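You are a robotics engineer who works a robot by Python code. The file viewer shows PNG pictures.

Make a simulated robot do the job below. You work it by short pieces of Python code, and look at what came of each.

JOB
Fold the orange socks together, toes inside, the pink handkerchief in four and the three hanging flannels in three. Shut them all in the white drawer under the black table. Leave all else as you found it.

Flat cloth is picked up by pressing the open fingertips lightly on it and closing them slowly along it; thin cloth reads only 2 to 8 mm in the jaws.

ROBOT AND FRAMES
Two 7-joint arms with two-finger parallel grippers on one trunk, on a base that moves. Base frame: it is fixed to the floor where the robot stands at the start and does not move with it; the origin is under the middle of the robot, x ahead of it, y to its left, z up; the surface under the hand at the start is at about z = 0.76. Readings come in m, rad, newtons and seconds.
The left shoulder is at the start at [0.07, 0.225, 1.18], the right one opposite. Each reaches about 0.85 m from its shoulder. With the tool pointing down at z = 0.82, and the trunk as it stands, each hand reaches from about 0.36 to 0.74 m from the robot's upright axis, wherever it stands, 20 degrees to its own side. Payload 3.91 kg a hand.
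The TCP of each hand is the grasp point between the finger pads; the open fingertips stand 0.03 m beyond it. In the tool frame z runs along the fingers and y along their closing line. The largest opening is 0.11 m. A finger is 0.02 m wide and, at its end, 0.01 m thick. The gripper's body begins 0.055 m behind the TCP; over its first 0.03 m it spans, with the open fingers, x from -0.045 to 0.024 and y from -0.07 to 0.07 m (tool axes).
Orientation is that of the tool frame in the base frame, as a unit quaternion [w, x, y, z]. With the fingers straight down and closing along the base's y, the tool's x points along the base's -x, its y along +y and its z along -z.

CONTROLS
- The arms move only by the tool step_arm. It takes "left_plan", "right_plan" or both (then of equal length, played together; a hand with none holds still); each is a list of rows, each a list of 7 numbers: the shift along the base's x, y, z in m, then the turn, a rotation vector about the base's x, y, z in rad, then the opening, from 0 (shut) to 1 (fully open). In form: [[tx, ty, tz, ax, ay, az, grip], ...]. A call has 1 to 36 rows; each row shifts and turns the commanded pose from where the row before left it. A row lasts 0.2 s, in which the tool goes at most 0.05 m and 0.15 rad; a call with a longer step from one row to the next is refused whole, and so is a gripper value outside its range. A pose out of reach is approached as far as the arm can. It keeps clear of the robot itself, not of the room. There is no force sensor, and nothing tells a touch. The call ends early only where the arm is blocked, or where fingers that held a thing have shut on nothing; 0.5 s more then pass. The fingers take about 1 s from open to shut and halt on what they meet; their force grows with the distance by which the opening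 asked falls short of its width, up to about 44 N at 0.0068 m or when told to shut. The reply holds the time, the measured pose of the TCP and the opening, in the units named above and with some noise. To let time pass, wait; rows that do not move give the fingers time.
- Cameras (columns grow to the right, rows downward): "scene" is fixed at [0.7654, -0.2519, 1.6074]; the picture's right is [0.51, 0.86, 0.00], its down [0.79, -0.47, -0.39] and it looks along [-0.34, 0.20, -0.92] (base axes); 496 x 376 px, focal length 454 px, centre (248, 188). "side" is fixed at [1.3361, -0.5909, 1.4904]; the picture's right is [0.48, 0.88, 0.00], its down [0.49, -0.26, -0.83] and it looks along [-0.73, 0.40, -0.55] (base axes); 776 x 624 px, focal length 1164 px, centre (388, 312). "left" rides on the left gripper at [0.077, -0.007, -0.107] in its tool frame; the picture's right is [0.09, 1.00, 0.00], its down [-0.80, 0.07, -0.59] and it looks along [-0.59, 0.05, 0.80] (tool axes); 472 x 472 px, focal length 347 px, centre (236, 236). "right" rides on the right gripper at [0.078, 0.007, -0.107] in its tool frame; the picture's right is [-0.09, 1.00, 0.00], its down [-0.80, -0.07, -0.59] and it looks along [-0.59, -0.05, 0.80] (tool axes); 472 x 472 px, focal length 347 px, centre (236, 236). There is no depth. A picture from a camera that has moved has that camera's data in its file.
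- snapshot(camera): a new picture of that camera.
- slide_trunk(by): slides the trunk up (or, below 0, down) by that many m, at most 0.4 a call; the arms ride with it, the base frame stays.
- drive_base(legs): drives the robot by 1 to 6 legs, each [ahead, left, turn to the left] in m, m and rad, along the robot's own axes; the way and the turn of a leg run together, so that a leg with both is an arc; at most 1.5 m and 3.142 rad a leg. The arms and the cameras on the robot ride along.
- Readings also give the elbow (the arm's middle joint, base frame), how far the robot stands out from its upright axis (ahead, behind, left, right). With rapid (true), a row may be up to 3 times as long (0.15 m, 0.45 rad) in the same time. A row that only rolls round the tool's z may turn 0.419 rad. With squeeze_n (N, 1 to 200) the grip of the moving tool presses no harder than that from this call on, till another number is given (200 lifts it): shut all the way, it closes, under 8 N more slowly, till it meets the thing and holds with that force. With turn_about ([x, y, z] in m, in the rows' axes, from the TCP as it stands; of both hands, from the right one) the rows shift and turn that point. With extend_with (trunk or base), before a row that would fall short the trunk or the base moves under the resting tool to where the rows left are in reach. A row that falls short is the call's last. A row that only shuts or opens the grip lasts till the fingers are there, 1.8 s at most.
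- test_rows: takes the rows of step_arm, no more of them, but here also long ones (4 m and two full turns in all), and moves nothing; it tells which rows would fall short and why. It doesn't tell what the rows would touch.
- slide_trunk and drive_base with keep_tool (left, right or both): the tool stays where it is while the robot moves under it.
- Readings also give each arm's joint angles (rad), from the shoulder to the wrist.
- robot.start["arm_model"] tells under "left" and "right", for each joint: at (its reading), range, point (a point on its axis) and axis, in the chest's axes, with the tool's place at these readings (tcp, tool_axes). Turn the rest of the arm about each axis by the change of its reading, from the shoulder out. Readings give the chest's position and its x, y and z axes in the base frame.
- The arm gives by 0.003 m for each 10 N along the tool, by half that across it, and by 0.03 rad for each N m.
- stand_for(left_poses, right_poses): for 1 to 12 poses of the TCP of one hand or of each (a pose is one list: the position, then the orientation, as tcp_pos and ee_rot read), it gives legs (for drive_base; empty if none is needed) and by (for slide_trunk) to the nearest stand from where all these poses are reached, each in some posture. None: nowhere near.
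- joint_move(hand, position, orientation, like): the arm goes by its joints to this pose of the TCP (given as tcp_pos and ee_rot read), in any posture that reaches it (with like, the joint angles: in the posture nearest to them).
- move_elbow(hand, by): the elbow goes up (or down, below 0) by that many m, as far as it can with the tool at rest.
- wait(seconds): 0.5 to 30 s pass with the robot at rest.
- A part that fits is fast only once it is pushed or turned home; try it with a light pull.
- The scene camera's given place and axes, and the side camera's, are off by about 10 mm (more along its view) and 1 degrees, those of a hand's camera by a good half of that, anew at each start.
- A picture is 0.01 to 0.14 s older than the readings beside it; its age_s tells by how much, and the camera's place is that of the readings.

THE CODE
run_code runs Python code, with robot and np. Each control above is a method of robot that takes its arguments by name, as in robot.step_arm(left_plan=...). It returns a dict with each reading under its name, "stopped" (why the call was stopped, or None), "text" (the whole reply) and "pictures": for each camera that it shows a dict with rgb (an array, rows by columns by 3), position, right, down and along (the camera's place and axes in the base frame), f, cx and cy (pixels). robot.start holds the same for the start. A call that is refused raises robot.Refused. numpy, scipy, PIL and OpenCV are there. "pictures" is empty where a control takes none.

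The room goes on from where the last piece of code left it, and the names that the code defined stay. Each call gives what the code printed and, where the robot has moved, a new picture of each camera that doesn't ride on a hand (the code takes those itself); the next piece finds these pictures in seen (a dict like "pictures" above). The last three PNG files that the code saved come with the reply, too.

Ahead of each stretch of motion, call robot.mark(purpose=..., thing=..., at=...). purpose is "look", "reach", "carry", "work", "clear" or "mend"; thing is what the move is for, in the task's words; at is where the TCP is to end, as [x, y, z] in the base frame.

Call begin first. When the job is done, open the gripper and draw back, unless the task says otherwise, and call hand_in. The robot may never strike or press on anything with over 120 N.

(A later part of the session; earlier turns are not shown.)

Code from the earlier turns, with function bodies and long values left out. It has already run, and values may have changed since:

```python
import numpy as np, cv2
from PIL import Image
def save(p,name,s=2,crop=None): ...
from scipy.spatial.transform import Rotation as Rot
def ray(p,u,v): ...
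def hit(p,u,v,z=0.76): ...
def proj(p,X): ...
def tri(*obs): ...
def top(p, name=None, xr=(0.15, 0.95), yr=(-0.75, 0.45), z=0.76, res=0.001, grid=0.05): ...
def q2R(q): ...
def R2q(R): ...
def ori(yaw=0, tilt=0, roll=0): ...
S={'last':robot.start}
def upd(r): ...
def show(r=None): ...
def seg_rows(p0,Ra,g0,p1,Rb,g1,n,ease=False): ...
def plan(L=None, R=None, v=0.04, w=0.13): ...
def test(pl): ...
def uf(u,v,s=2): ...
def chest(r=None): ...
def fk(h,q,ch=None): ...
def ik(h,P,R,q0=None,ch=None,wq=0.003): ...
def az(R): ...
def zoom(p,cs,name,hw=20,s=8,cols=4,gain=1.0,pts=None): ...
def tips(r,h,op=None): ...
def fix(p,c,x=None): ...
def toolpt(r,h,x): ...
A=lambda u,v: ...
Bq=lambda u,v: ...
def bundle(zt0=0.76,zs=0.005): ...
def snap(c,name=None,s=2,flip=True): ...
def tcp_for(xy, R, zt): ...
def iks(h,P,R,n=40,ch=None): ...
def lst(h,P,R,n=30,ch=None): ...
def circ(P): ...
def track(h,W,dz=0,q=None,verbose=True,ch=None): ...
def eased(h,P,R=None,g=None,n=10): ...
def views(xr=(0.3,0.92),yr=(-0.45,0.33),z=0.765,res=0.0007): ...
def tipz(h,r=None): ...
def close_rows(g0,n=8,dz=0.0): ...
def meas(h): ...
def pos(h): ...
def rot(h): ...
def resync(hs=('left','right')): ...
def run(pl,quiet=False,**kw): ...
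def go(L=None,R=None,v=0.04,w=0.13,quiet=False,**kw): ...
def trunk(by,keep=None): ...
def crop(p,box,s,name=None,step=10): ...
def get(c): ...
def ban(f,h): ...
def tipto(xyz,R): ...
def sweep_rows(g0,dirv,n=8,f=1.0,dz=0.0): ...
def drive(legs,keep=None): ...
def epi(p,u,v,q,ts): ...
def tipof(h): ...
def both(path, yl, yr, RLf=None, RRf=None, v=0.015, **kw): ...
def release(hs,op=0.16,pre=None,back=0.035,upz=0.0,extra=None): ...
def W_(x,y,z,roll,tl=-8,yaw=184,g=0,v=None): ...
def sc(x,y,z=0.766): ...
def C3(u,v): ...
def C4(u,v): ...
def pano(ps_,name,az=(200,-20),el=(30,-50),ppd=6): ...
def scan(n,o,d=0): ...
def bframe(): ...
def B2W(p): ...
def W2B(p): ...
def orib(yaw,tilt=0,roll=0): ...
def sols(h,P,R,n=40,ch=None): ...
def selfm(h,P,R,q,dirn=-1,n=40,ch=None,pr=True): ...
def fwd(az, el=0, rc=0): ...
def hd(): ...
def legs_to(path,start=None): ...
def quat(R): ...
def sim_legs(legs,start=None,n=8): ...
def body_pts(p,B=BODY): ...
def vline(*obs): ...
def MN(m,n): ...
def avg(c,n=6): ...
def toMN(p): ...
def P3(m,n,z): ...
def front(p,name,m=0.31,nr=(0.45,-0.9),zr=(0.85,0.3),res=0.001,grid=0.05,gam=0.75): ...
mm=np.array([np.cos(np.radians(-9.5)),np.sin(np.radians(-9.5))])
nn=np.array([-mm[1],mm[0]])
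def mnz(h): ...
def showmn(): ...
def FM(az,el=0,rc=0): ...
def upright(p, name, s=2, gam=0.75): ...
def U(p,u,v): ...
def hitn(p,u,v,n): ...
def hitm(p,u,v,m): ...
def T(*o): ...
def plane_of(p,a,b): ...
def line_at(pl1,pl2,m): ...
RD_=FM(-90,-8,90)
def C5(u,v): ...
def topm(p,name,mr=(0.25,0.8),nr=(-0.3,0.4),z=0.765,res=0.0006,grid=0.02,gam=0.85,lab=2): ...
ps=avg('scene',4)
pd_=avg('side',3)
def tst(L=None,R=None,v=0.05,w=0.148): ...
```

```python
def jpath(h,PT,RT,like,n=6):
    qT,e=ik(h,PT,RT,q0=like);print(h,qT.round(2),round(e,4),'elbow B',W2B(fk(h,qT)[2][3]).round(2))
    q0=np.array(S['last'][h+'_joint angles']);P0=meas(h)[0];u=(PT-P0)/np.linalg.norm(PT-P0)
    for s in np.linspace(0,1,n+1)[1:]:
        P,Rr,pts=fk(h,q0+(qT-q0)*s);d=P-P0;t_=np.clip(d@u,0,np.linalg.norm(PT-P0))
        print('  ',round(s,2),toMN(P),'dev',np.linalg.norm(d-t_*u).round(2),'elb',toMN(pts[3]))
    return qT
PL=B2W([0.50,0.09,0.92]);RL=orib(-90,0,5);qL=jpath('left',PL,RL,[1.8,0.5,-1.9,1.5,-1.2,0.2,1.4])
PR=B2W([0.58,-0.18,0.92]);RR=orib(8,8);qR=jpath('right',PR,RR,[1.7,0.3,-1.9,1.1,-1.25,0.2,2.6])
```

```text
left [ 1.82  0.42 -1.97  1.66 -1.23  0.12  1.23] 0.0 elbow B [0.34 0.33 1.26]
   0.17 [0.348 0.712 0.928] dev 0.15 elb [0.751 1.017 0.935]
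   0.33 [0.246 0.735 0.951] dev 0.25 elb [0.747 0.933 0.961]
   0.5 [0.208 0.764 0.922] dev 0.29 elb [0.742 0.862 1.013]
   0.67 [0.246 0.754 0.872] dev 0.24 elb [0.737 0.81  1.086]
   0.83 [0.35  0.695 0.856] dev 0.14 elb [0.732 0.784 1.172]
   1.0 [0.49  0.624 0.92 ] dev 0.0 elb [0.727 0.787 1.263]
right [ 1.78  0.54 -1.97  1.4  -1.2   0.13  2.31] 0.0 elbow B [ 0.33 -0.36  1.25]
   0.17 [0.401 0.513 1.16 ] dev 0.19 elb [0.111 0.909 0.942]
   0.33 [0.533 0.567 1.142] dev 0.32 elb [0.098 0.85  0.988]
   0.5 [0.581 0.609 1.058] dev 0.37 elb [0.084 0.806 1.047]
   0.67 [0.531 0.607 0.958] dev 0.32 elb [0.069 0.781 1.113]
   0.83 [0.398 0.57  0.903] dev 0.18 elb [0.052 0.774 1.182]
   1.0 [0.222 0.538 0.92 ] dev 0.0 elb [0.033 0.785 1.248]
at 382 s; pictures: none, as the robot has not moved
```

```python
PL=B2W([0.62,0.17,1.06]);RL=fwd(hd(),-8,90);PR=B2W([0.63,-0.18,1.08]);RR=fwd(hd(),-8,-90)
tst(L=[(PL,RL,1.0)],R=[(PR,RR,0.4)])
q=track('left',[(PL,RL)]);selfm('left',PL,RL,q,+1)
q=track('right',[(PR,RR)]);selfm('right',PR,RR,q,+1);
```

```text
9 every row is in reach
[0.648 0.404 1.06 ] [ 0.32  0.53 -0.57  2.01  0.44 -0.81 -1.19] err 0.0 m 0.5
    [ 0.37  0.59 -0.63  2.01  0.45 -0.83 -1.13] [0.17 0.38 0.97]
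    [ 0.64  0.83 -0.97  2.01  0.49 -0.9  -0.81] [0.2  0.43 1.03]
    [ 0.98  0.95 -1.36  2.01  0.48 -0.96 -0.53] [0.23 0.46 1.1 ]
    [ 1.35  0.98 -1.75  2.01  0.44 -1.   -0.28] [0.24 0.46 1.16]
    [ 1.7   0.93 -2.12  2.02  0.36 -1.05  0.01] [0.26 0.45 1.22]
    [ 2.    0.79 -2.44  2.02  0.22 -1.08  0.37] [0.27 0.43 1.28]
    [ 2.09  0.71 -2.53  2.02  0.15 -1.09  0.54] [0.28 0.41 1.3 ]
[0.301 0.445 1.08 ] [ 0.18 -0.15 -0.1   2.01  0.19 -0.75 -1.82] err 0.0 m 0.25
    [ 0.17 -0.23 -0.06  2.01  0.17 -0.74 -1.89] [ 0.14 -0.16  0.92]
    [ 0.17 -0.31 -0.02  2.01  0.15 -0.74 -1.96] [ 0.14 -0.13  0.92]
at 382 s; pictures: scene, side
```

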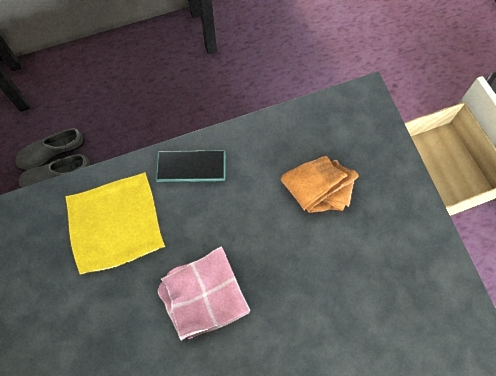

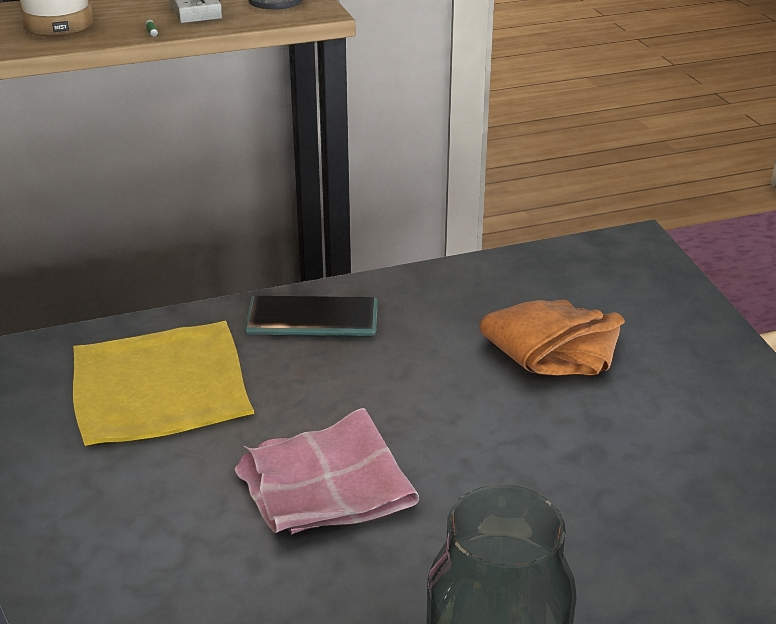

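```python
robot.mark(purpose='reach',thing='orange socks and pink handkerchief',at=[float(x) for x in P3(0.63,0.22,1.06)])
r=upd(robot.move_elbow(hand='right',by=0.33));resync()
go(L=[(PL,RL,1.0)],R=[(PR,RR,0.4)],v=0.05,w=0.148,quiet=True)
z=S['last']['left_elbow'][2];r=upd(robot.move_elbow(hand='left',by=1.25-z));resync();show();showmn()
lg=legs_to([(*MN(-0.02,0.78),-55),(*MN(0.01,0.05),-9.5)]);print(np.round(lg,2))
for p in sim_legs(lg,n=5):
    b=body_pts(p,np.array([[0.66,0.26],[0.66,-0.26],[0.26,0.53],[0.26,-0.53],[-0.27,0]]));print((mm@p[:2]).round(2),(nn@p[:2]).round(2),'m',(b@mm).round(2),'n',(b@nn).round(2))
```

```text
left [0.6491 0.4036 1.0603] yaw/tilt/roll [171.8  -0.3  81.8] open 0.1098 J [ 1.9   0.88 -2.32  2.05  0.3  -1.08  0.19] elb [0.971, 0.716, 1.252]
right [0.3015 0.4433 1.0804] yaw/tilt/roll [ -8.4  -0.2 -82. ] open 0.0437 J [ 1.3   1.01 -1.6   2.03  0.3  -1.   -0.24] elb [0.07, 0.876, 1.152]
base [0.5699, 1.0419, -1.716] chest z 1.2001 t 391.3 stopped None
base mn [0.39  1.122] hd rel -88.8 L [0.574 0.505 1.06 ] elb [0.84  0.866 1.252] R [0.224 0.487 1.08 ] elb [-0.076  0.876  1.152]
[[ 0.16 -0.52  0.76]
 [ 0.32 -0.68  0.79]]
0.29 1.08 m [ 0.66  0.15  0.86 -0.19  0.24] n [0.47 0.39 0.91 0.73 1.35]
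0.2 1.02 m [ 0.65  0.16  0.78 -0.22  0.11] n [0.48 0.32 0.95 0.61 1.28]
0.11 0.95 m [ 0.64  0.18  0.7  -0.24 -0.01] n [0.49 0.25 0.96 0.48 1.19]
0.04 0.87 m [ 0.64  0.21  0.62 -0.24 -0.12] n [0.49 0.18 0.97 0.35 1.09]
-0.02 0.78 m [ 0.63  0.26  0.54 -0.22 -0.21] n [0.49 0.13 0.97 0.22 0.97]
-0.06 0.64 m [ 0.62  0.32  0.46 -0.17 -0.28] n [0.45 0.03 0.91 0.05 0.8 ]
-0.08 0.49 m [ 0.63  0.39  0.4  -0.09 -0.32] n [ 0.42 -0.05  0.84 -0.1   0.61]
-0.07 0.34 m [ 0.64  0.47  0.34  0.01 -0.33] n [ 0.38 -0.12  0.76 -0.25  0.42]
-0.04 0.19 m [ 0.65  0.57  0.3   0.13 -0.31] n [ 0.34 -0.17  0.67 -0.37  0.23]
0.01 0.05 m [ 0.67  0.67  0.27  0.27 -0.26] n [ 0.31 -0.21  0.58 -0.48  0.05]
at 391 s; pictures: scene, side
```

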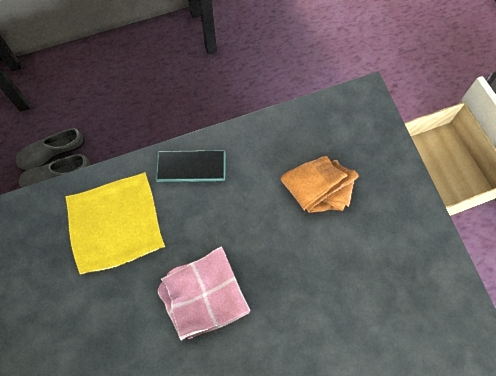

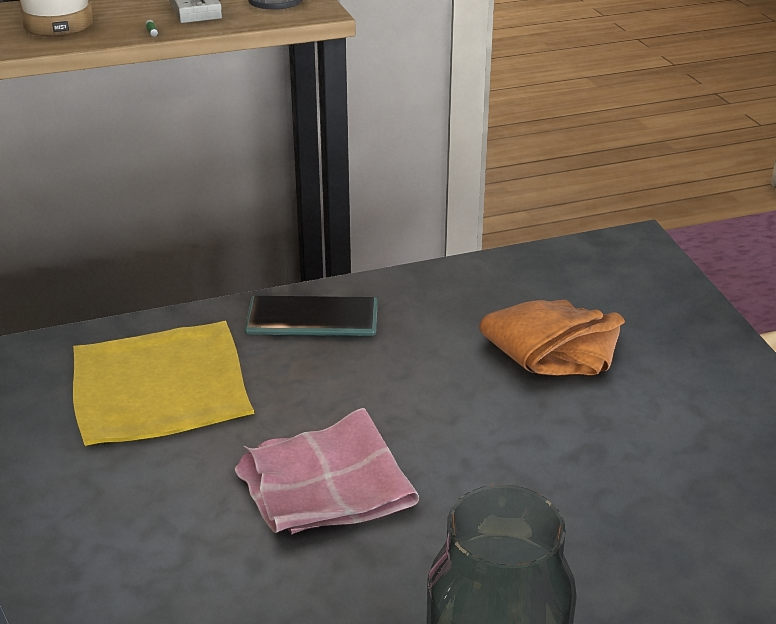

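```python
r=upd(robot.move_elbow(hand='right',by=0.1));resync()
r=drive(lg);showmn()
def OM(yaw=0,tilt=0,roll=0): return ori(yaw-9.5,tilt,roll)
def TP(m,n,z,R): return tipto(P3(m,n,z),R)
RS=OM(-90,0,0);RHk=OM(5,4,0)
Lw=[(TP(0.58,0.16,0.95,OM(-90,0,40)),OM(-90,0,40),1.0),(TP(0.511,0.118,0.86,RS),RS,1.0)]
Rw=[(TP(0.635,-0.125,0.96,FM(0,-48,-135)),FM(0,-48,-135),0.4),(TP(0.627,-0.11,0.84,RHk),RHk,0.4)]
tst(L=Lw,R=Rw)
tst(L=Lw+[(TP(0.511,0.118,0.762,RS),RS,1.0)],R=Rw+[(TP(0.627,-0.11,0.76,RHk),RHk,0.4)])
track('right',[(w[0],w[1]) for w in Rw]+[(TP(0.627,-0.11,0.76,RHk),RHk)]);track('left',[(w[0],w[1]) for w in Lw]);
```

```text
left [0.6539 0.1196 1.0603] yaw/tilt/roll [-98.5  -0.3  81.7] open 0.1098 J [ 1.89  0.88 -2.32  2.05  0.3  -1.07  0.18] elb [0.343, 0.443, 1.2529]
right [ 0.6123 -0.2278  1.0801] yaw/tilt/roll [ 81.3   0.1 -81.8] open 0.0437 J [ 1.88  0.92 -2.21  2.03  0.16 -1.03  0.23] elb [0.201, -0.446, 1.249]
base [0.0177, 0.0409, -0.151] chest z 1.201 t 400.1 stopped None
stands out [0.67, 0.26, 0.52, 0.53]
base mn [0.011 0.043] hd rel 0.8 L [0.625 0.226 1.06 ] elb [0.265 0.494 1.253] R [ 0.642 -0.124  1.08 ] elb [ 0.272 -0.407  1.249]
15 every row is in reach
17 every row is in reach
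[ 0.586 -0.225  0.982] [ 1.83  0.78 -1.94  1.83 -0.96 -0.5   1.76] err 0.0 m 0.51
[ 0.598 -0.212  0.87 ] [ 1.62  0.34 -1.96  1.04 -1.22  0.19  2.23] err 0.0 m 0.25
[ 0.598 -0.212  0.79 ] [ 1.47  0.27 -2.01  0.89 -1.09  0.17  2.2 ] err 0.0 m 0.38
[0.579 0.065 0.973] [ 2.    0.52 -2.13  1.95 -0.98 -0.45  1.34] err 0.0 m 0.44
[0.523 0.032 0.89 ] [ 1.8   0.28 -2.06  1.51 -1.16  0.24  1.22] err 0.0 m 0.3
at 400 s; pictures: scene, side
```

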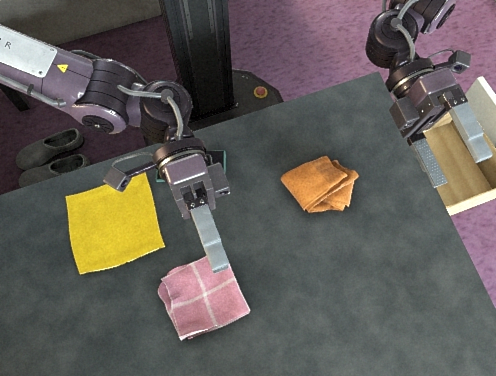

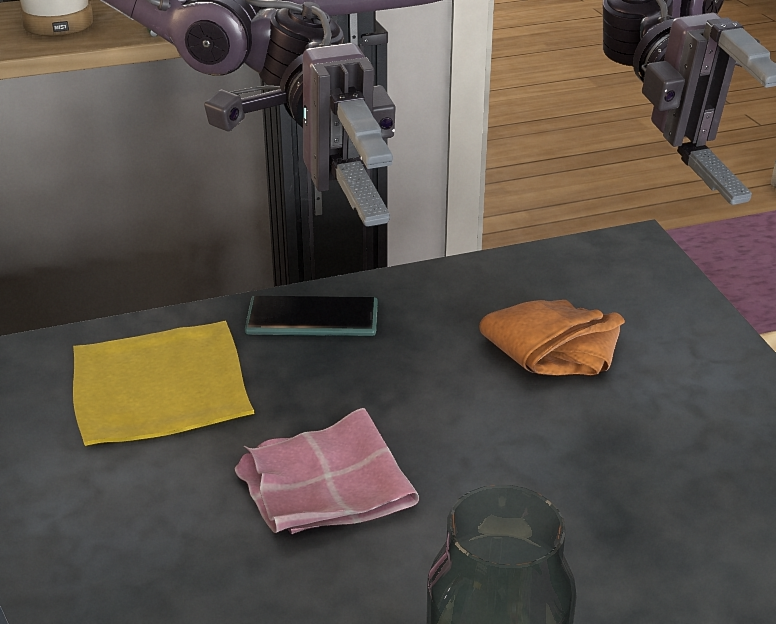

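```python
robot.mark(purpose='reach',thing='orange socks and pink handkerchief',at=[float(x) for x in TP(0.511,0.118,0.83,RS)])
Lw[1]=(TP(0.511,0.118,0.83,RS),RS,1.0);Rw[1]=(TP(0.627,-0.11,0.80,RHk),RHk,0.4)
go(L=Lw,R=Rw,v=0.045,w=0.145)
pl_=snap('left','left.png');pr=snap('right','right.png')
topm(pl_,'t1.png',mr=(0.42,0.6),nr=(0.02,0.24),z=0.77,res=0.0003,grid=0.01)
```

```text
left lag mm [0.2 1.5 0.2] tipz 0.8301
right lag mm [ 0.6  0.2 -0.3] tipz 0.799
left [0.5237 0.0335 0.8602] yaw/tilt/roll [-99.4   0.1  -0.1] open 0.1098 J [ 1.66  0.32 -1.94  1.48 -1.24  0.11  1.16] elb [0.414, 0.286, 1.218]
right [ 0.5988 -0.2116  0.8296] yaw/tilt/roll [-4.2  3.8  0. ] open 0.0437 J [ 1.36  0.35 -1.53  0.92 -1.36 -0.16  2.04] elb [0.315, -0.317, 1.14]
base [0.0178, 0.0408, -0.151] chest z 1.1983 t 404.2 stopped None
at 404 s; pictures: scene, side, left.png, right.png, t1.png
```

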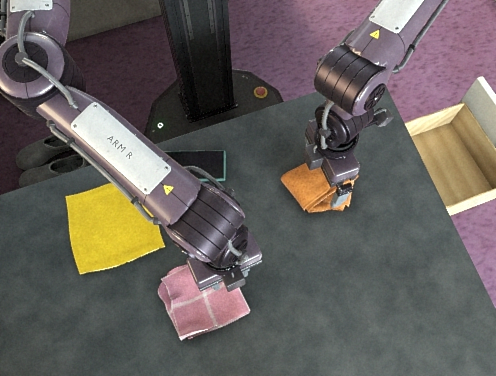

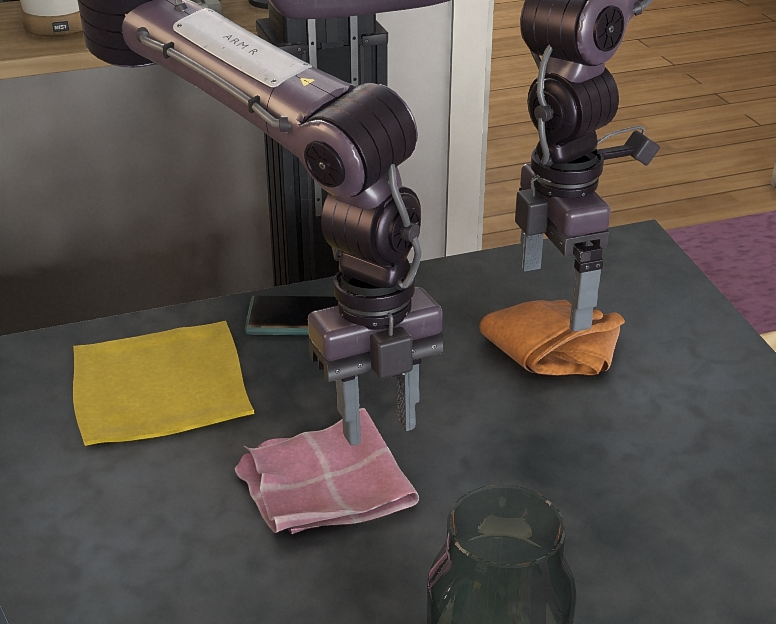

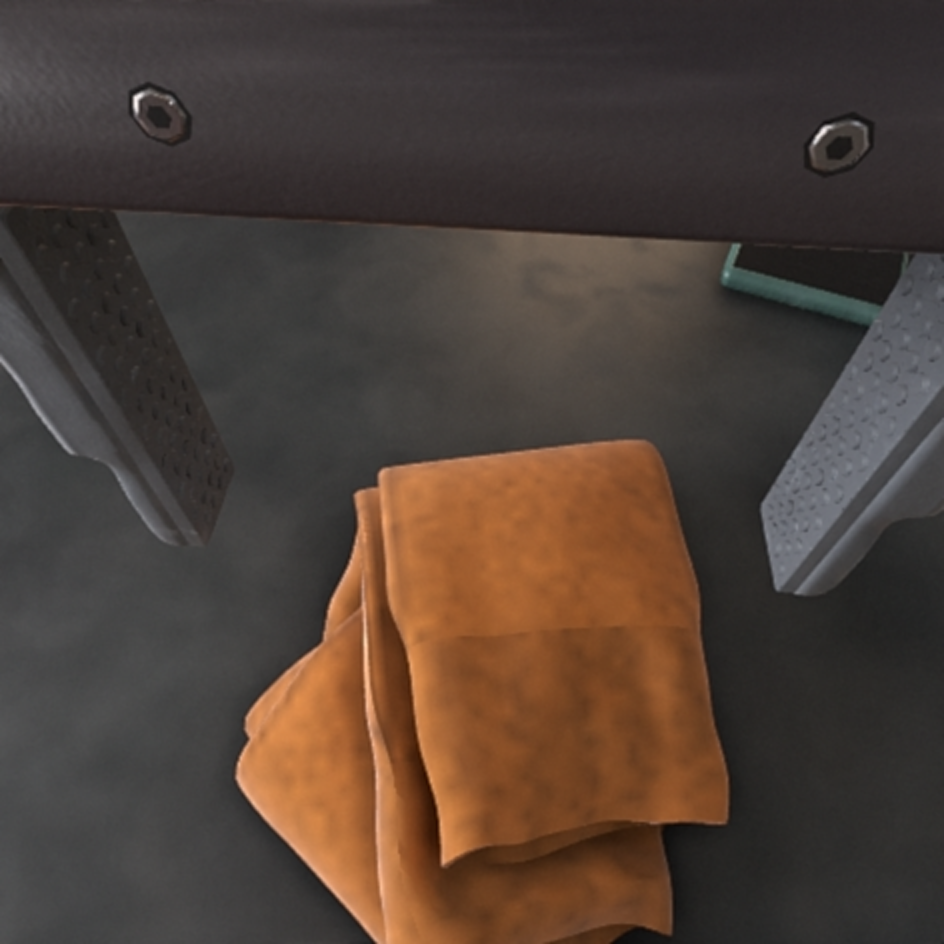

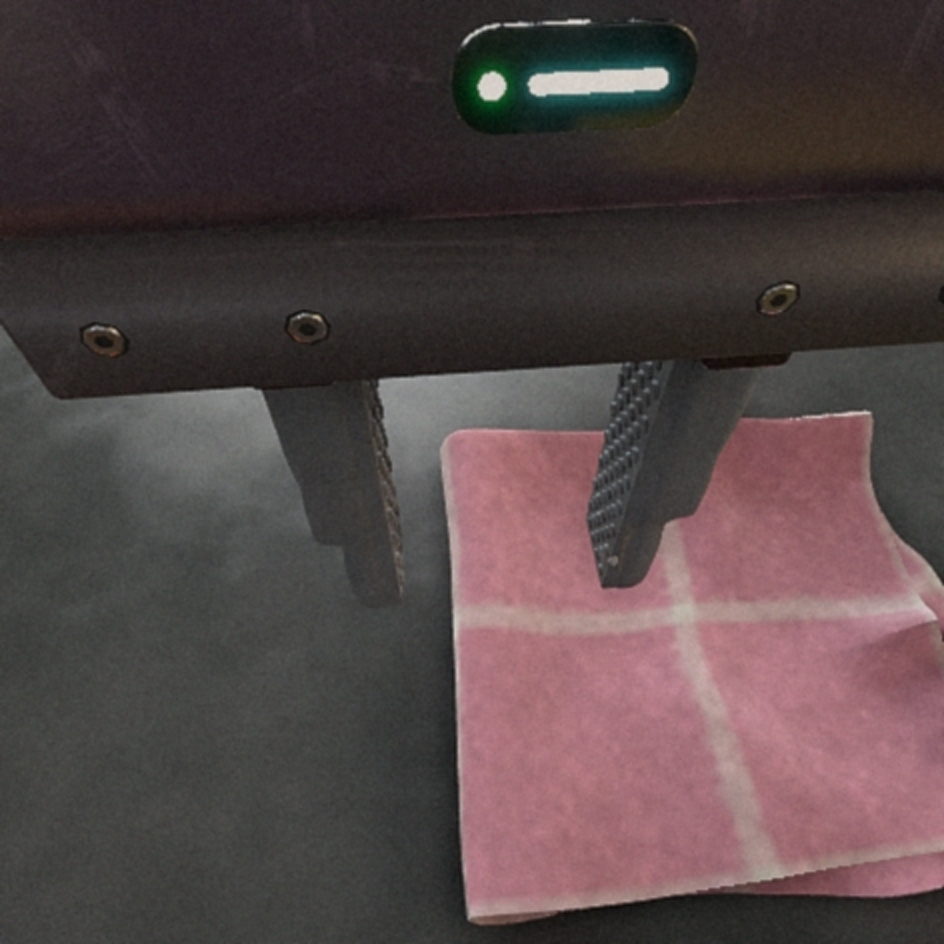

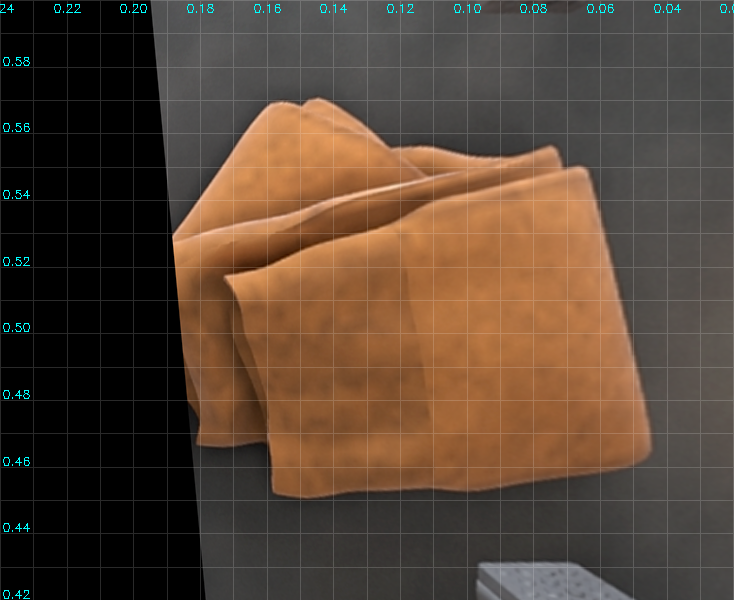

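```python
robot.mark(purpose='reach',thing='orange socks and pink handkerchief',at=[float(x) for x in TP(0.511,0.121,0.761,RS)])
RHk=OM(5,2,-4)
go(L=[(TP(0.511,0.121,0.79,RS),RS,1.0,0.02),(TP(0.511,0.121,0.766,RS),RS,1.0,0.008),(TP(0.511,0.121,0.7605,RS),RS,1.0,0.003)],
   R=[(TP(0.627,-0.112,0.785,RHk),RHk,0.4,0.02),(TP(0.627,-0.112,0.768,RHk),RHk,0.4,0.008),(TP(0.627,-0.112,0.7605,RHk),RHk,0.4,0.003)])
rr=sweep_rows(0.4,-np.r_[nn,0],n=9,f=0.5)
ll=[[0,0,0,0,0,0,float(max(0.42,1-0.58*(i+1)/9))] for i in range(len(rr))]
run({'left_plan':ll,'right_plan':rr})
pl_=snap('left','left.png');pr=snap('right','right.png');pd_=snap('side');crop(pd_,(220,230,660,560),2.6,'c.png',50)
```

```text
left lag mm [0.1 1.4 0.6] tipz 0.761
right lag mm [1.  1.1 2.4] tipz 0.7604
left [0.5241 0.0364 0.7911] yaw/tilt/roll [-99.4   0.1  -0.1] open 0.1098 J [ 1.53  0.28 -2.    1.37 -1.13  0.04  1.1 ] elb [0.415, 0.275, 1.178]
right [ 0.6    -0.2107  0.7928] yaw/tilt/roll [-4.5  2.  -3.8] open 0.0437 J [ 1.33  0.23 -1.59  0.72 -1.33 -0.18  1.98] elb [0.325, -0.282, 1.127]
base [0.0178, 0.0408, -0.151] chest z 1.1985 t 406.4 stopped None
left lag mm [-0.1  1.7  0.7] tipz 0.7611
right lag mm [1.3 2.4 2.3] tipz 0.7614
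left [0.5239 0.0367 0.7912] yaw/tilt/roll [-99.4   0.1  -0.1] open 0.0448 J [ 1.53  0.28 -2.    1.38 -1.13  0.04  1.1 ] elb [0.415, 0.275, 1.178]
right [ 0.5985 -0.2202  0.7927] yaw/tilt/roll [-4.4  2.2 -4. ] open 0.0095 J [ 1.33  0.26 -1.59  0.74 -1.33 -0.18  1.98] elb [0.323, -0.29, 1.1259]
base [0.0178, 0.0408, -0.151] chest z 1.1984 t 409.4 stopped None
at 409 s; pictures: scene, side, left.png, right.png, c.png
```

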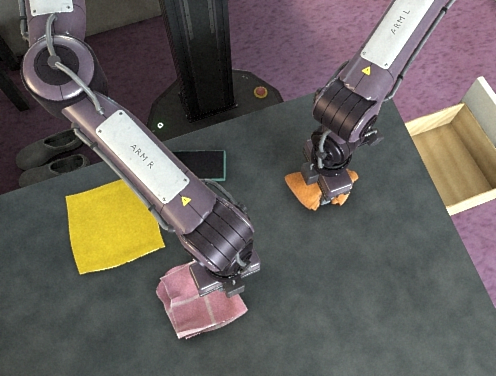

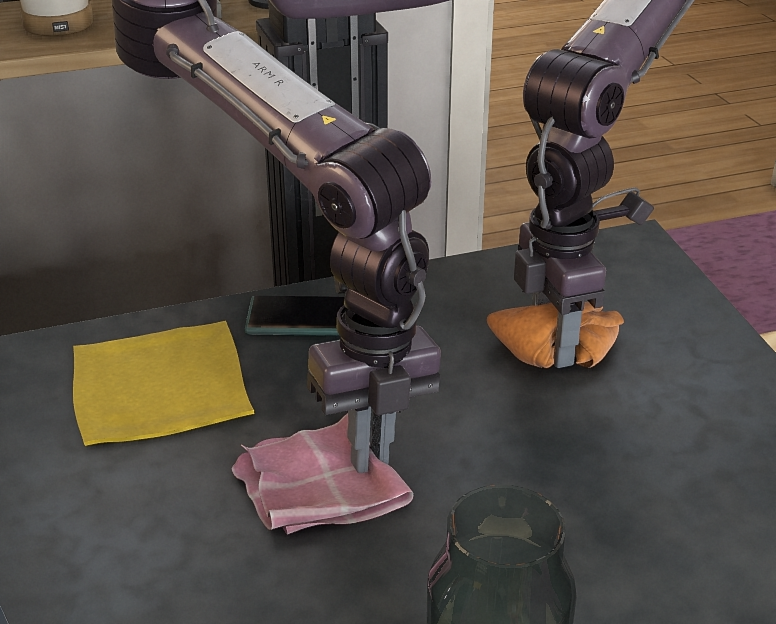

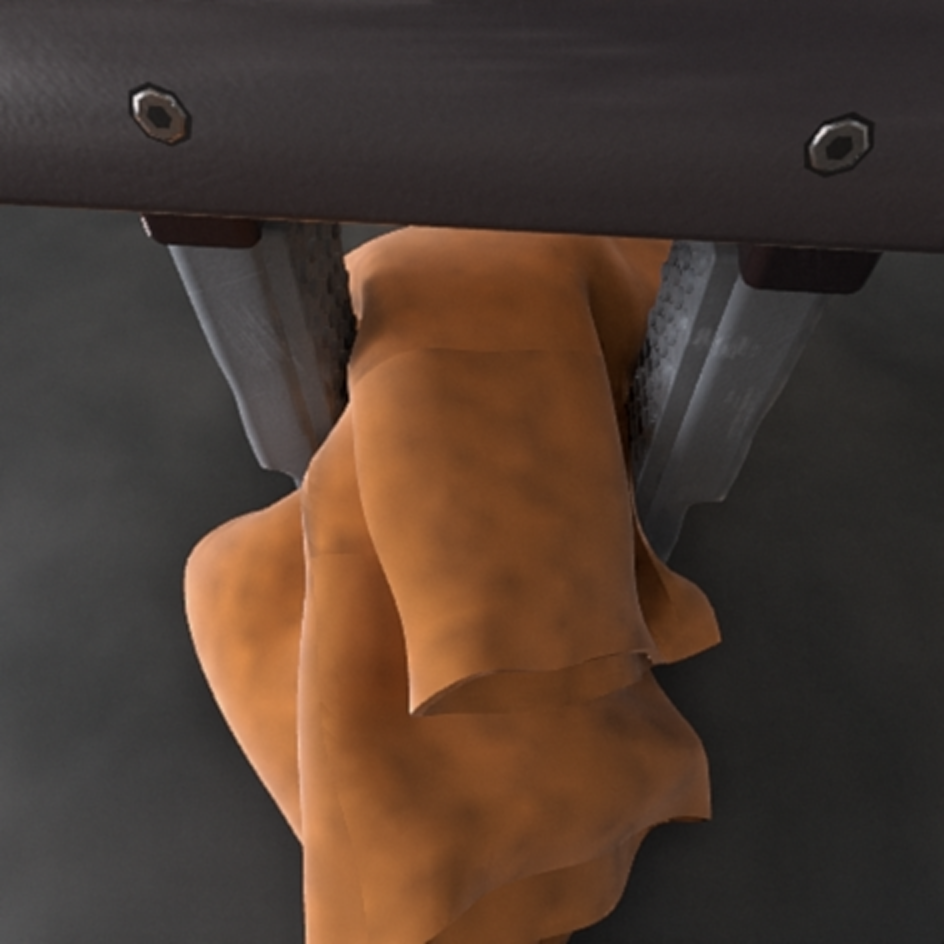

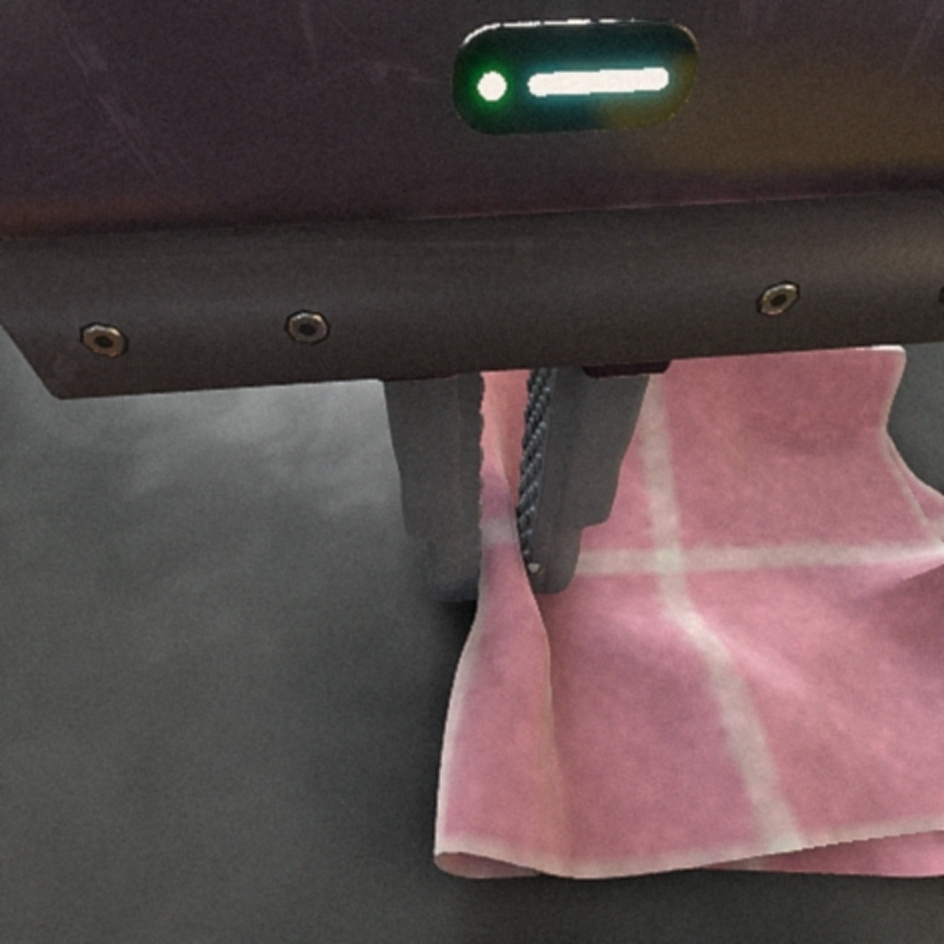

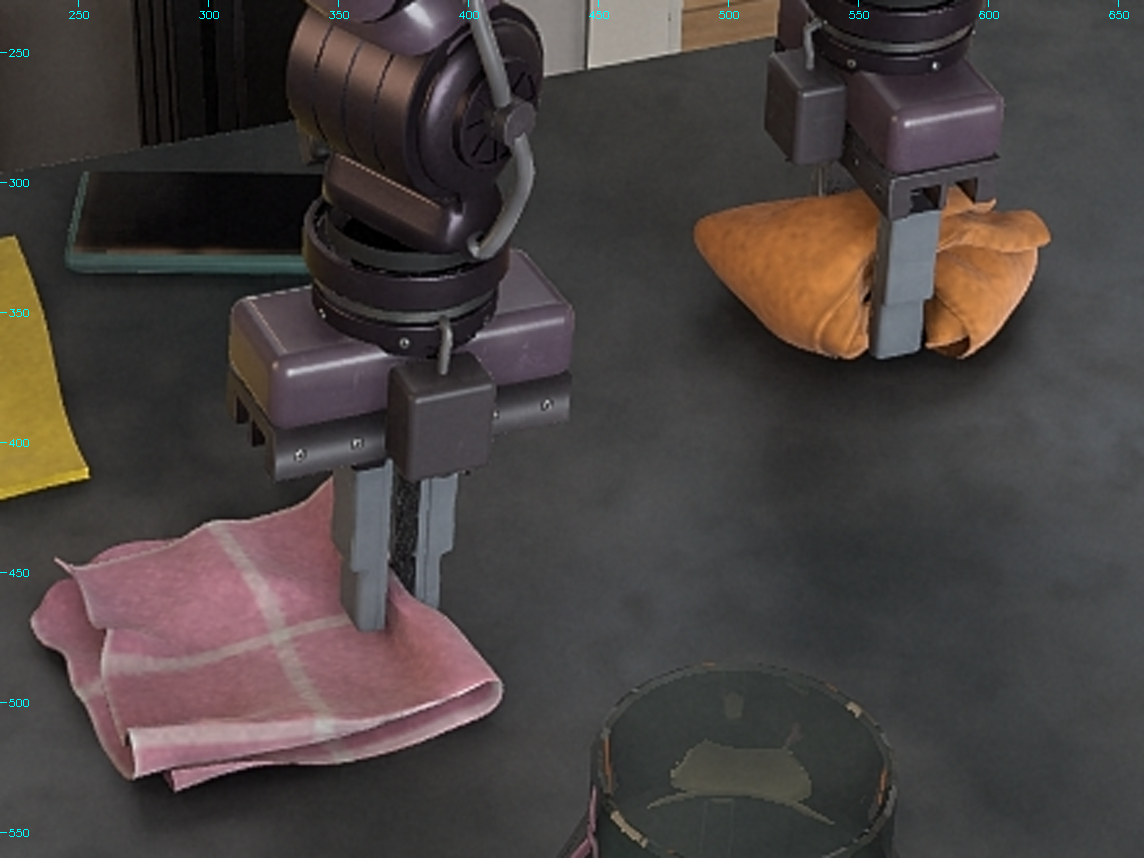

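```python
robot.mark(purpose='carry',thing='orange socks and pink handkerchief',at=[float(x) for x in TP(0.511,0.13,0.83,RS)])
R5=OM(5,2,-10)
go(L=[(None,None,0.34),(None,None,0.34),(TP(0.511,0.121,0.78,RS),RS,0.34,0.008),(TP(0.511,0.125,0.83,RS),RS,0.34,0.017)],
   R=[(None,None,0),(None,None,0),(TP(0.628,-0.124,0.78,RHk),RHk,0,0.008),(TP(0.63,-0.135,0.84,R5),R5,0,0.02)])
pl_=snap('left','left.png');pr=snap('right','right.png');pd_=snap('side');crop(pd_,(220,180,660,540),2.6,'c.png',50)
```

```text
left lag mm [-0.9  1.1  0.8] tipz 0.8307
right lag mm [-0.5  1.2  0.2] tipz 0.8373
left [0.5237 0.04   0.8608] yaw/tilt/roll [-99.4  -0.2   0.1] open 0.0376 J [ 1.65  0.34 -1.93  1.5  -1.24  0.09  1.15] elb [0.413, 0.292, 1.218]
right [ 0.598  -0.2307  0.8697] yaw/tilt/roll [ -4.3   1.8 -10.3] open 0.0087 J [ 1.52  0.27 -1.73  0.88 -1.46 -0.1   2.12] elb [0.33, -0.295, 1.181]
base [0.0178, 0.0408, -0.151] chest z 1.201 t 412.9 stopped None
at 413 s; pictures: scene, side, left.png, right.png, c.png
```

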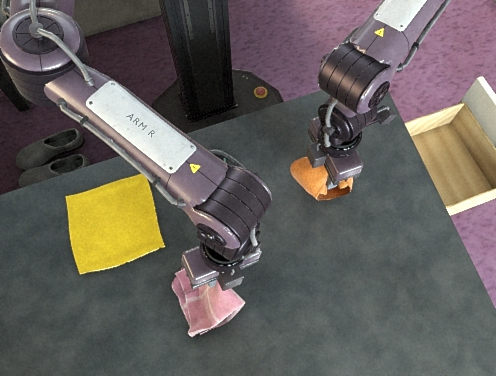

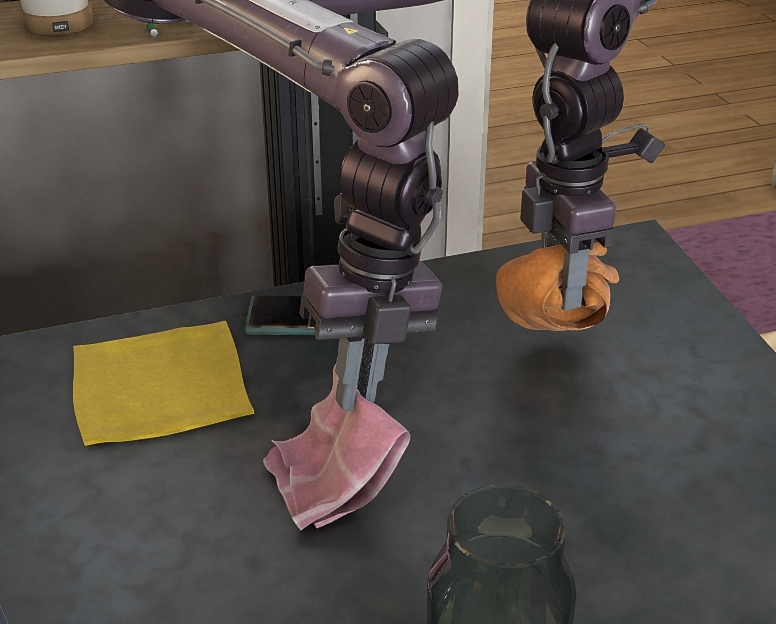

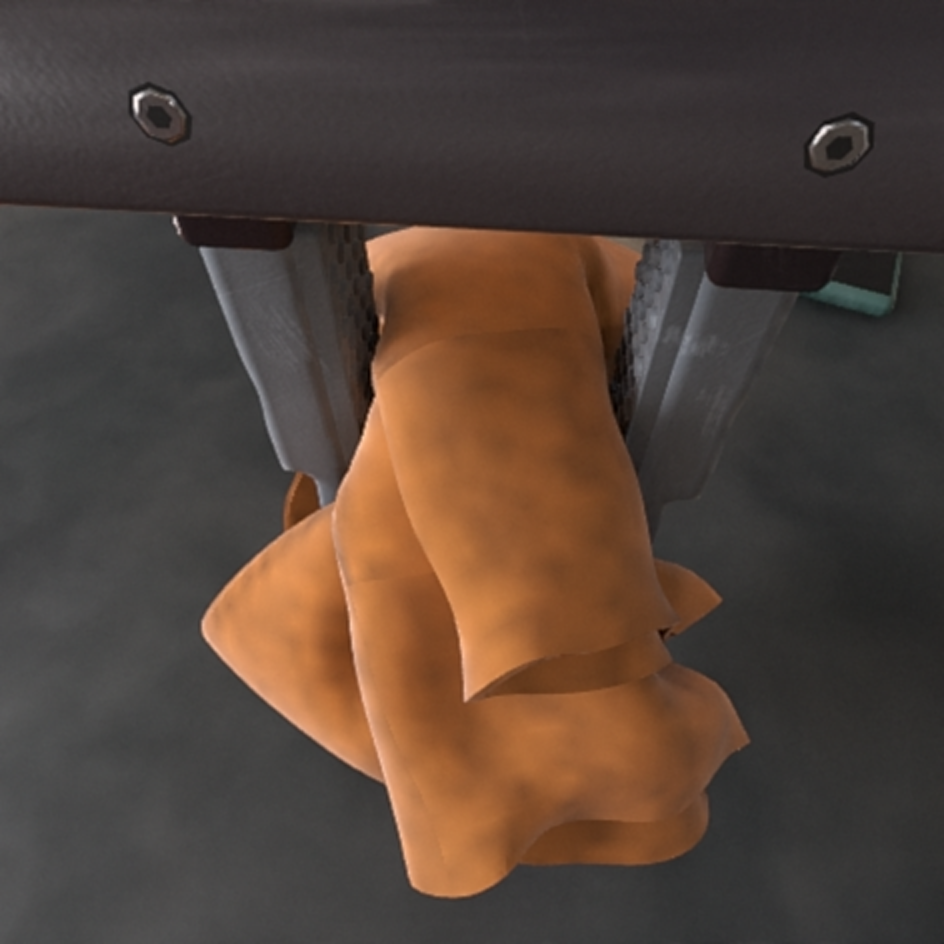

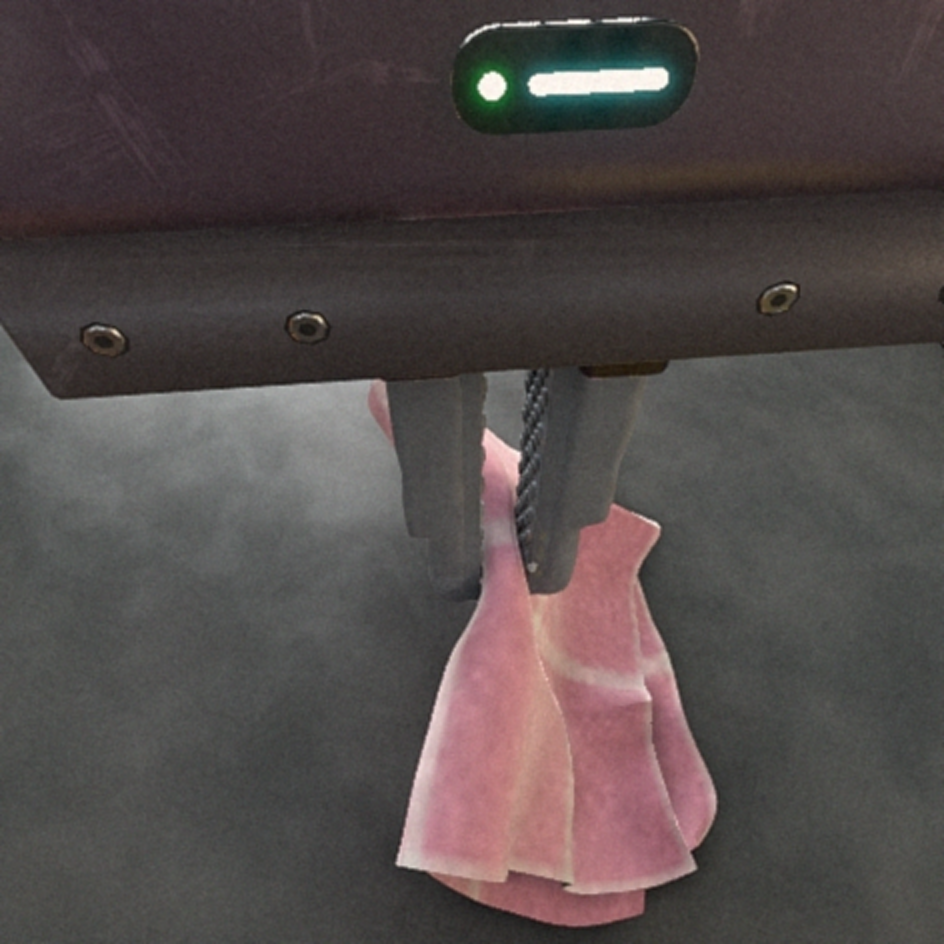

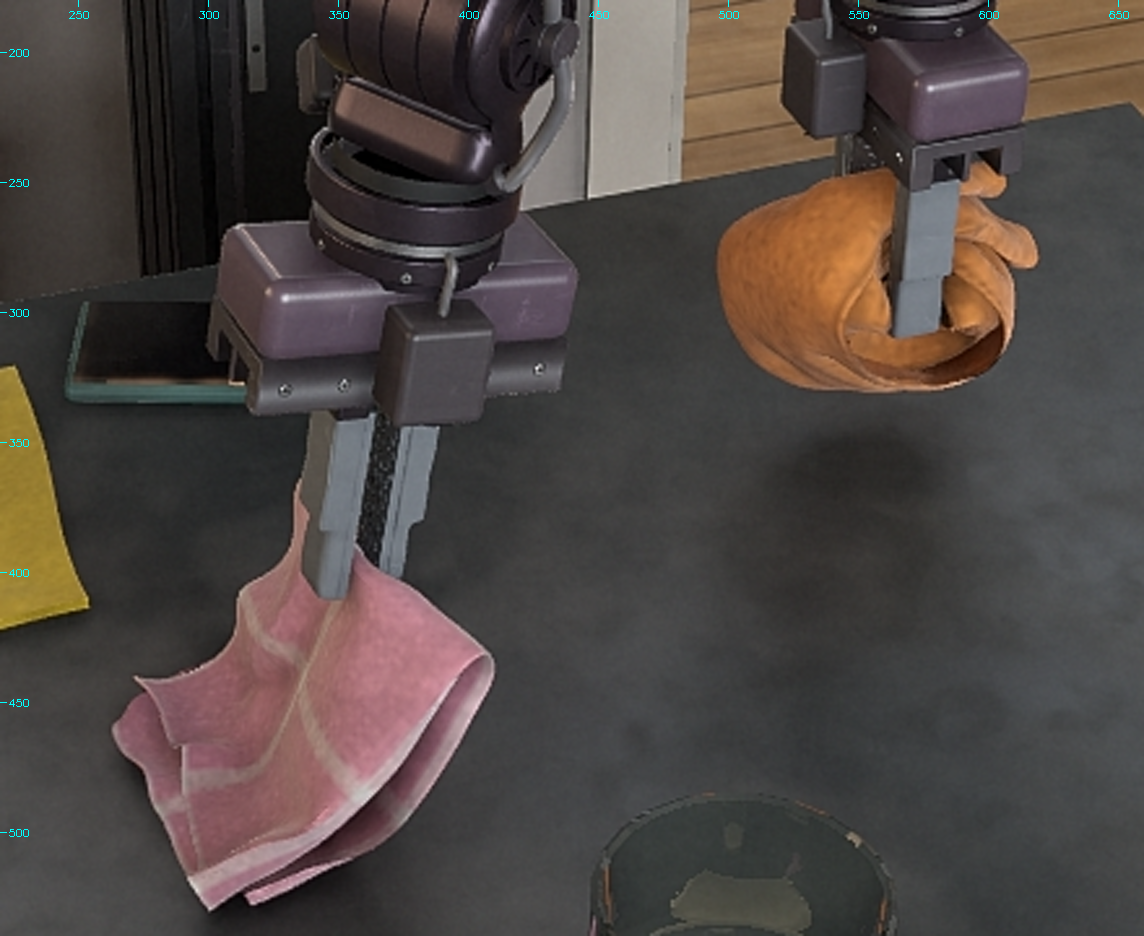

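```python
R6=OM(88,0,-18)
robot.mark(purpose='carry',thing='orange socks and pink handkerchief',at=[float(x) for x in TP(0.50,0.13,0.85,RS)])
go(L=[(TP(0.511,0.125,0.835,RS),RS,0.23),(TP(0.505,0.13,0.85,RS),RS,0.23)],
   R=[(TP(0.625,-0.14,0.90,OM(10,4,-10)),OM(10,4,-10),0,0.02),(TP(0.55,-0.12,0.93,R6),R6,0,0.03)],w=0.13)
pd_=snap('side');crop(pd_,(200,120,660,500),2.6,'c.png',50);showmn()
def chest_at(m,n,hdrel,z):
    Rb=Rot.from_euler('z',hdrel-9.5,degrees=True).as_matrix();return (P3(m,n,z),Rb)
for z in (0.98,0.92):
  for n in (0.42,0.48):
    ch=chest_at(0.01,n,0,z);print('chest',z,'n',n)
    Rt=OM(-90,20,0)
    track('left',[(TP(0.52,0.47,0.75,RS),RS),(TP(0.525,0.36,0.53,Rt),Rt)],ch=ch)
    track('right',[(TP(0.57,0.4,0.8,R6),R6),(TP(0.57,0.545,0.64,R6),R6),(TP(0.48,0.545,0.535,R6),R6)],ch=ch)
```

```text
left lag mm [-0.8  0.4  0.8] tipz 0.8508
right lag mm [-0.6  0.9  0.4] tipz 0.9259
left [0.5187 0.0453 0.8808] yaw/tilt/roll [-99.4  -0.2  -0. ] open 0.0251 J [ 1.74  0.36 -1.98  1.56 -1.22  0.15  1.19] elb [0.41, 0.298, 1.241]
right [ 0.513  -0.2064  0.9589] yaw/tilt/roll [ 78.5  -0.2 -18.1] open 0.0087 J [ 2.    0.67 -2.08  1.86 -1.14 -0.05  1.21] elb [0.248, -0.395, 1.295]
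base [0.0178, 0.0408, -0.151] chest z 1.2016 t 417.5 stopped None
base mn [0.011 0.043] hd rel 0.8 L [0.504 0.13  0.881] elb [0.355 0.362 1.241] R [ 0.54  -0.119  0.959] elb [ 0.31  -0.349  1.295]
chest 0.98 n 0.42
[0.59  0.378 0.78 ] [ 2.06  0.21 -2.07  1.5  -1.22  0.5   1.26] err 0.0 m 0.25
[0.579 0.279 0.558] [ 1.5   0.11 -2.11  1.21 -0.7   0.25  1.21] err 0.0 m 0.45
[0.619 0.302 0.829] [ 2.12  0.19 -1.99  1.53 -1.22  0.25  1.37] err 0.0 m 0.25
[0.643 0.445 0.669] [ 1.59 -0.27 -1.86  0.92 -1.25 -0.11  1.25] err 0.0003 m 0.13
[0.554 0.46  0.564] [ 1.28 -0.19 -1.79  1.13 -1.23 -0.49  1.34] err 0.0001 m 0.21
chest 0.98 n 0.48
[0.59  0.378 0.78 ] [ 2.04  0.04 -2.05  1.37 -1.22  0.55  1.31] err 0.0 m 0.25
[0.579 0.279 0.558] [ 1.47 -0.07 -2.11  1.04 -0.72  0.29  1.27] err 0.0 m 0.33
[0.619 0.302 0.829] [ 2.13  0.36 -2.01  1.64 -1.22  0.21  1.29] err 0.0 m 0.25
[0.643 0.445 0.669] [ 1.77 -0.12 -2.09  1.24 -1.07  0.05  1.43] err 0.0 m 0.28
[0.554 0.46  0.564] [ 1.59 -0.13 -2.17  1.43 -0.99 -0.21  1.62] err 0.0 m 0.27
chest 0.92 n 0.42
[0.59  0.378 0.78 ] [ 2.22  0.18 -2.12  1.49 -1.22  0.67  1.25] err 0.0 m 0.25
[0.579 0.279 0.558] [ 1.66  0.15 -2.12  1.34 -0.72  0.31  1.31] err 0.0 m 0.45
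[0.619 0.302 0.829] [ 2.27  0.16 -2.03  1.49 -1.22  0.41  1.35] err 0.0 m 0.25
[0.643 0.445 0.669] [ 1.79 -0.27 -1.93  1.01 -1.24  0.1   1.35] err 0.0003 m 0.13
[0.554 0.46  0.564] [ 1.54 -0.21 -1.9   1.28 -1.24 -0.24  1.55] err 0.0001 m 0.19
chest 0.92 n 0.48
[0.59  0.378 0.78 ] [ 2.19  0.01 -2.09  1.35 -1.22  0.72  1.3 ] err 0.0 m 0.25
[0.579 0.279 0.558] [ 1.63 -0.03 -2.1   1.19 -0.74  0.34  1.37] err 0.0 m 0.37
[0.619 0.302 0.829] [ 2.3   0.33 -2.06  1.6  -1.22  0.38  1.28] err 0.0 m 0.25
[0.643 0.445 0.669] [ 1.94 -0.11 -2.1   1.31 -1.07  0.19  1.49] err 0.0 m 0.29
[0.554 0.46  0.564] [ 1.78 -0.13 -2.16  1.55 -1.   -0.09  1.72] err 0.0 m 0.28
at 418 s; pictures: scene, side, c.png
```

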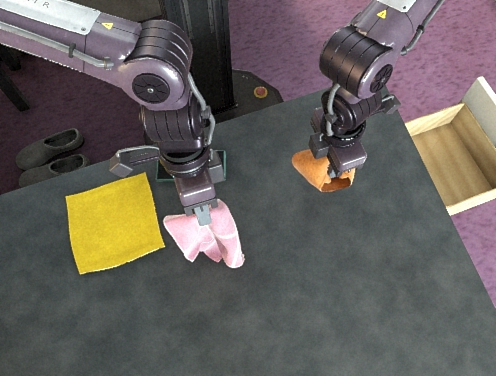

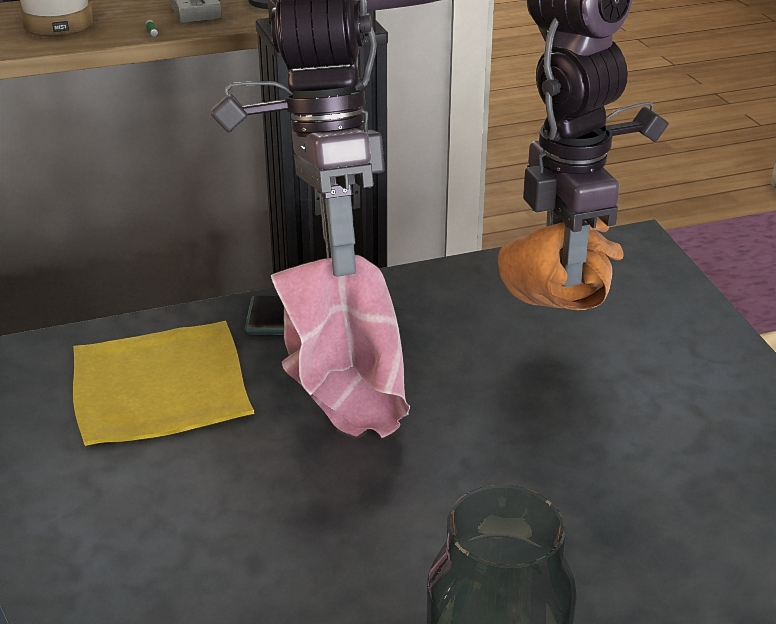

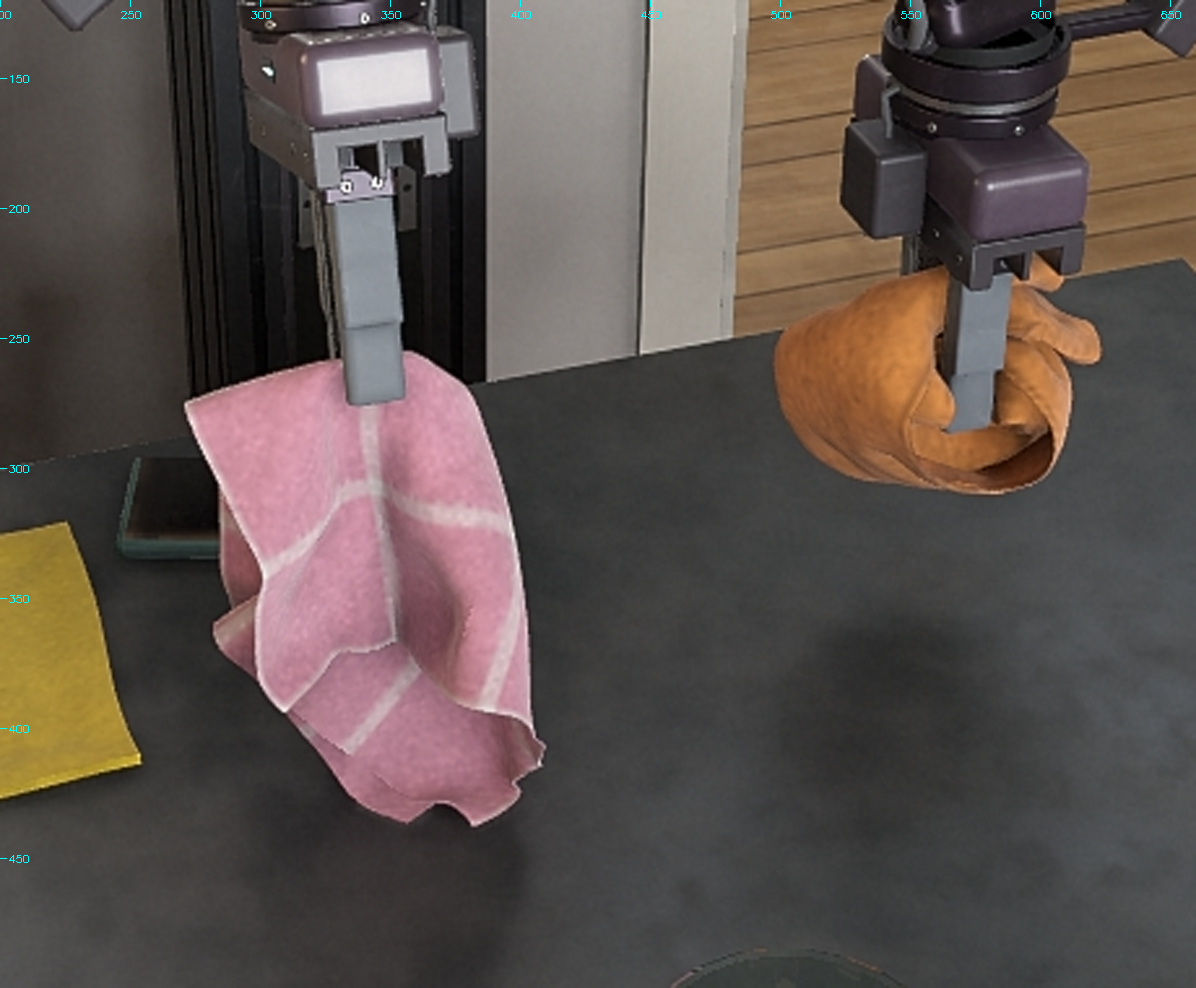

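```python
pr=snap('right','right.png');pl_=snap('left','left.png');ps=avg('scene',4);crop(ps,(140,170,280,290),7,'c.png',20)
```

```text
at 418 s; pictures: right.png, left.png, c.png
```

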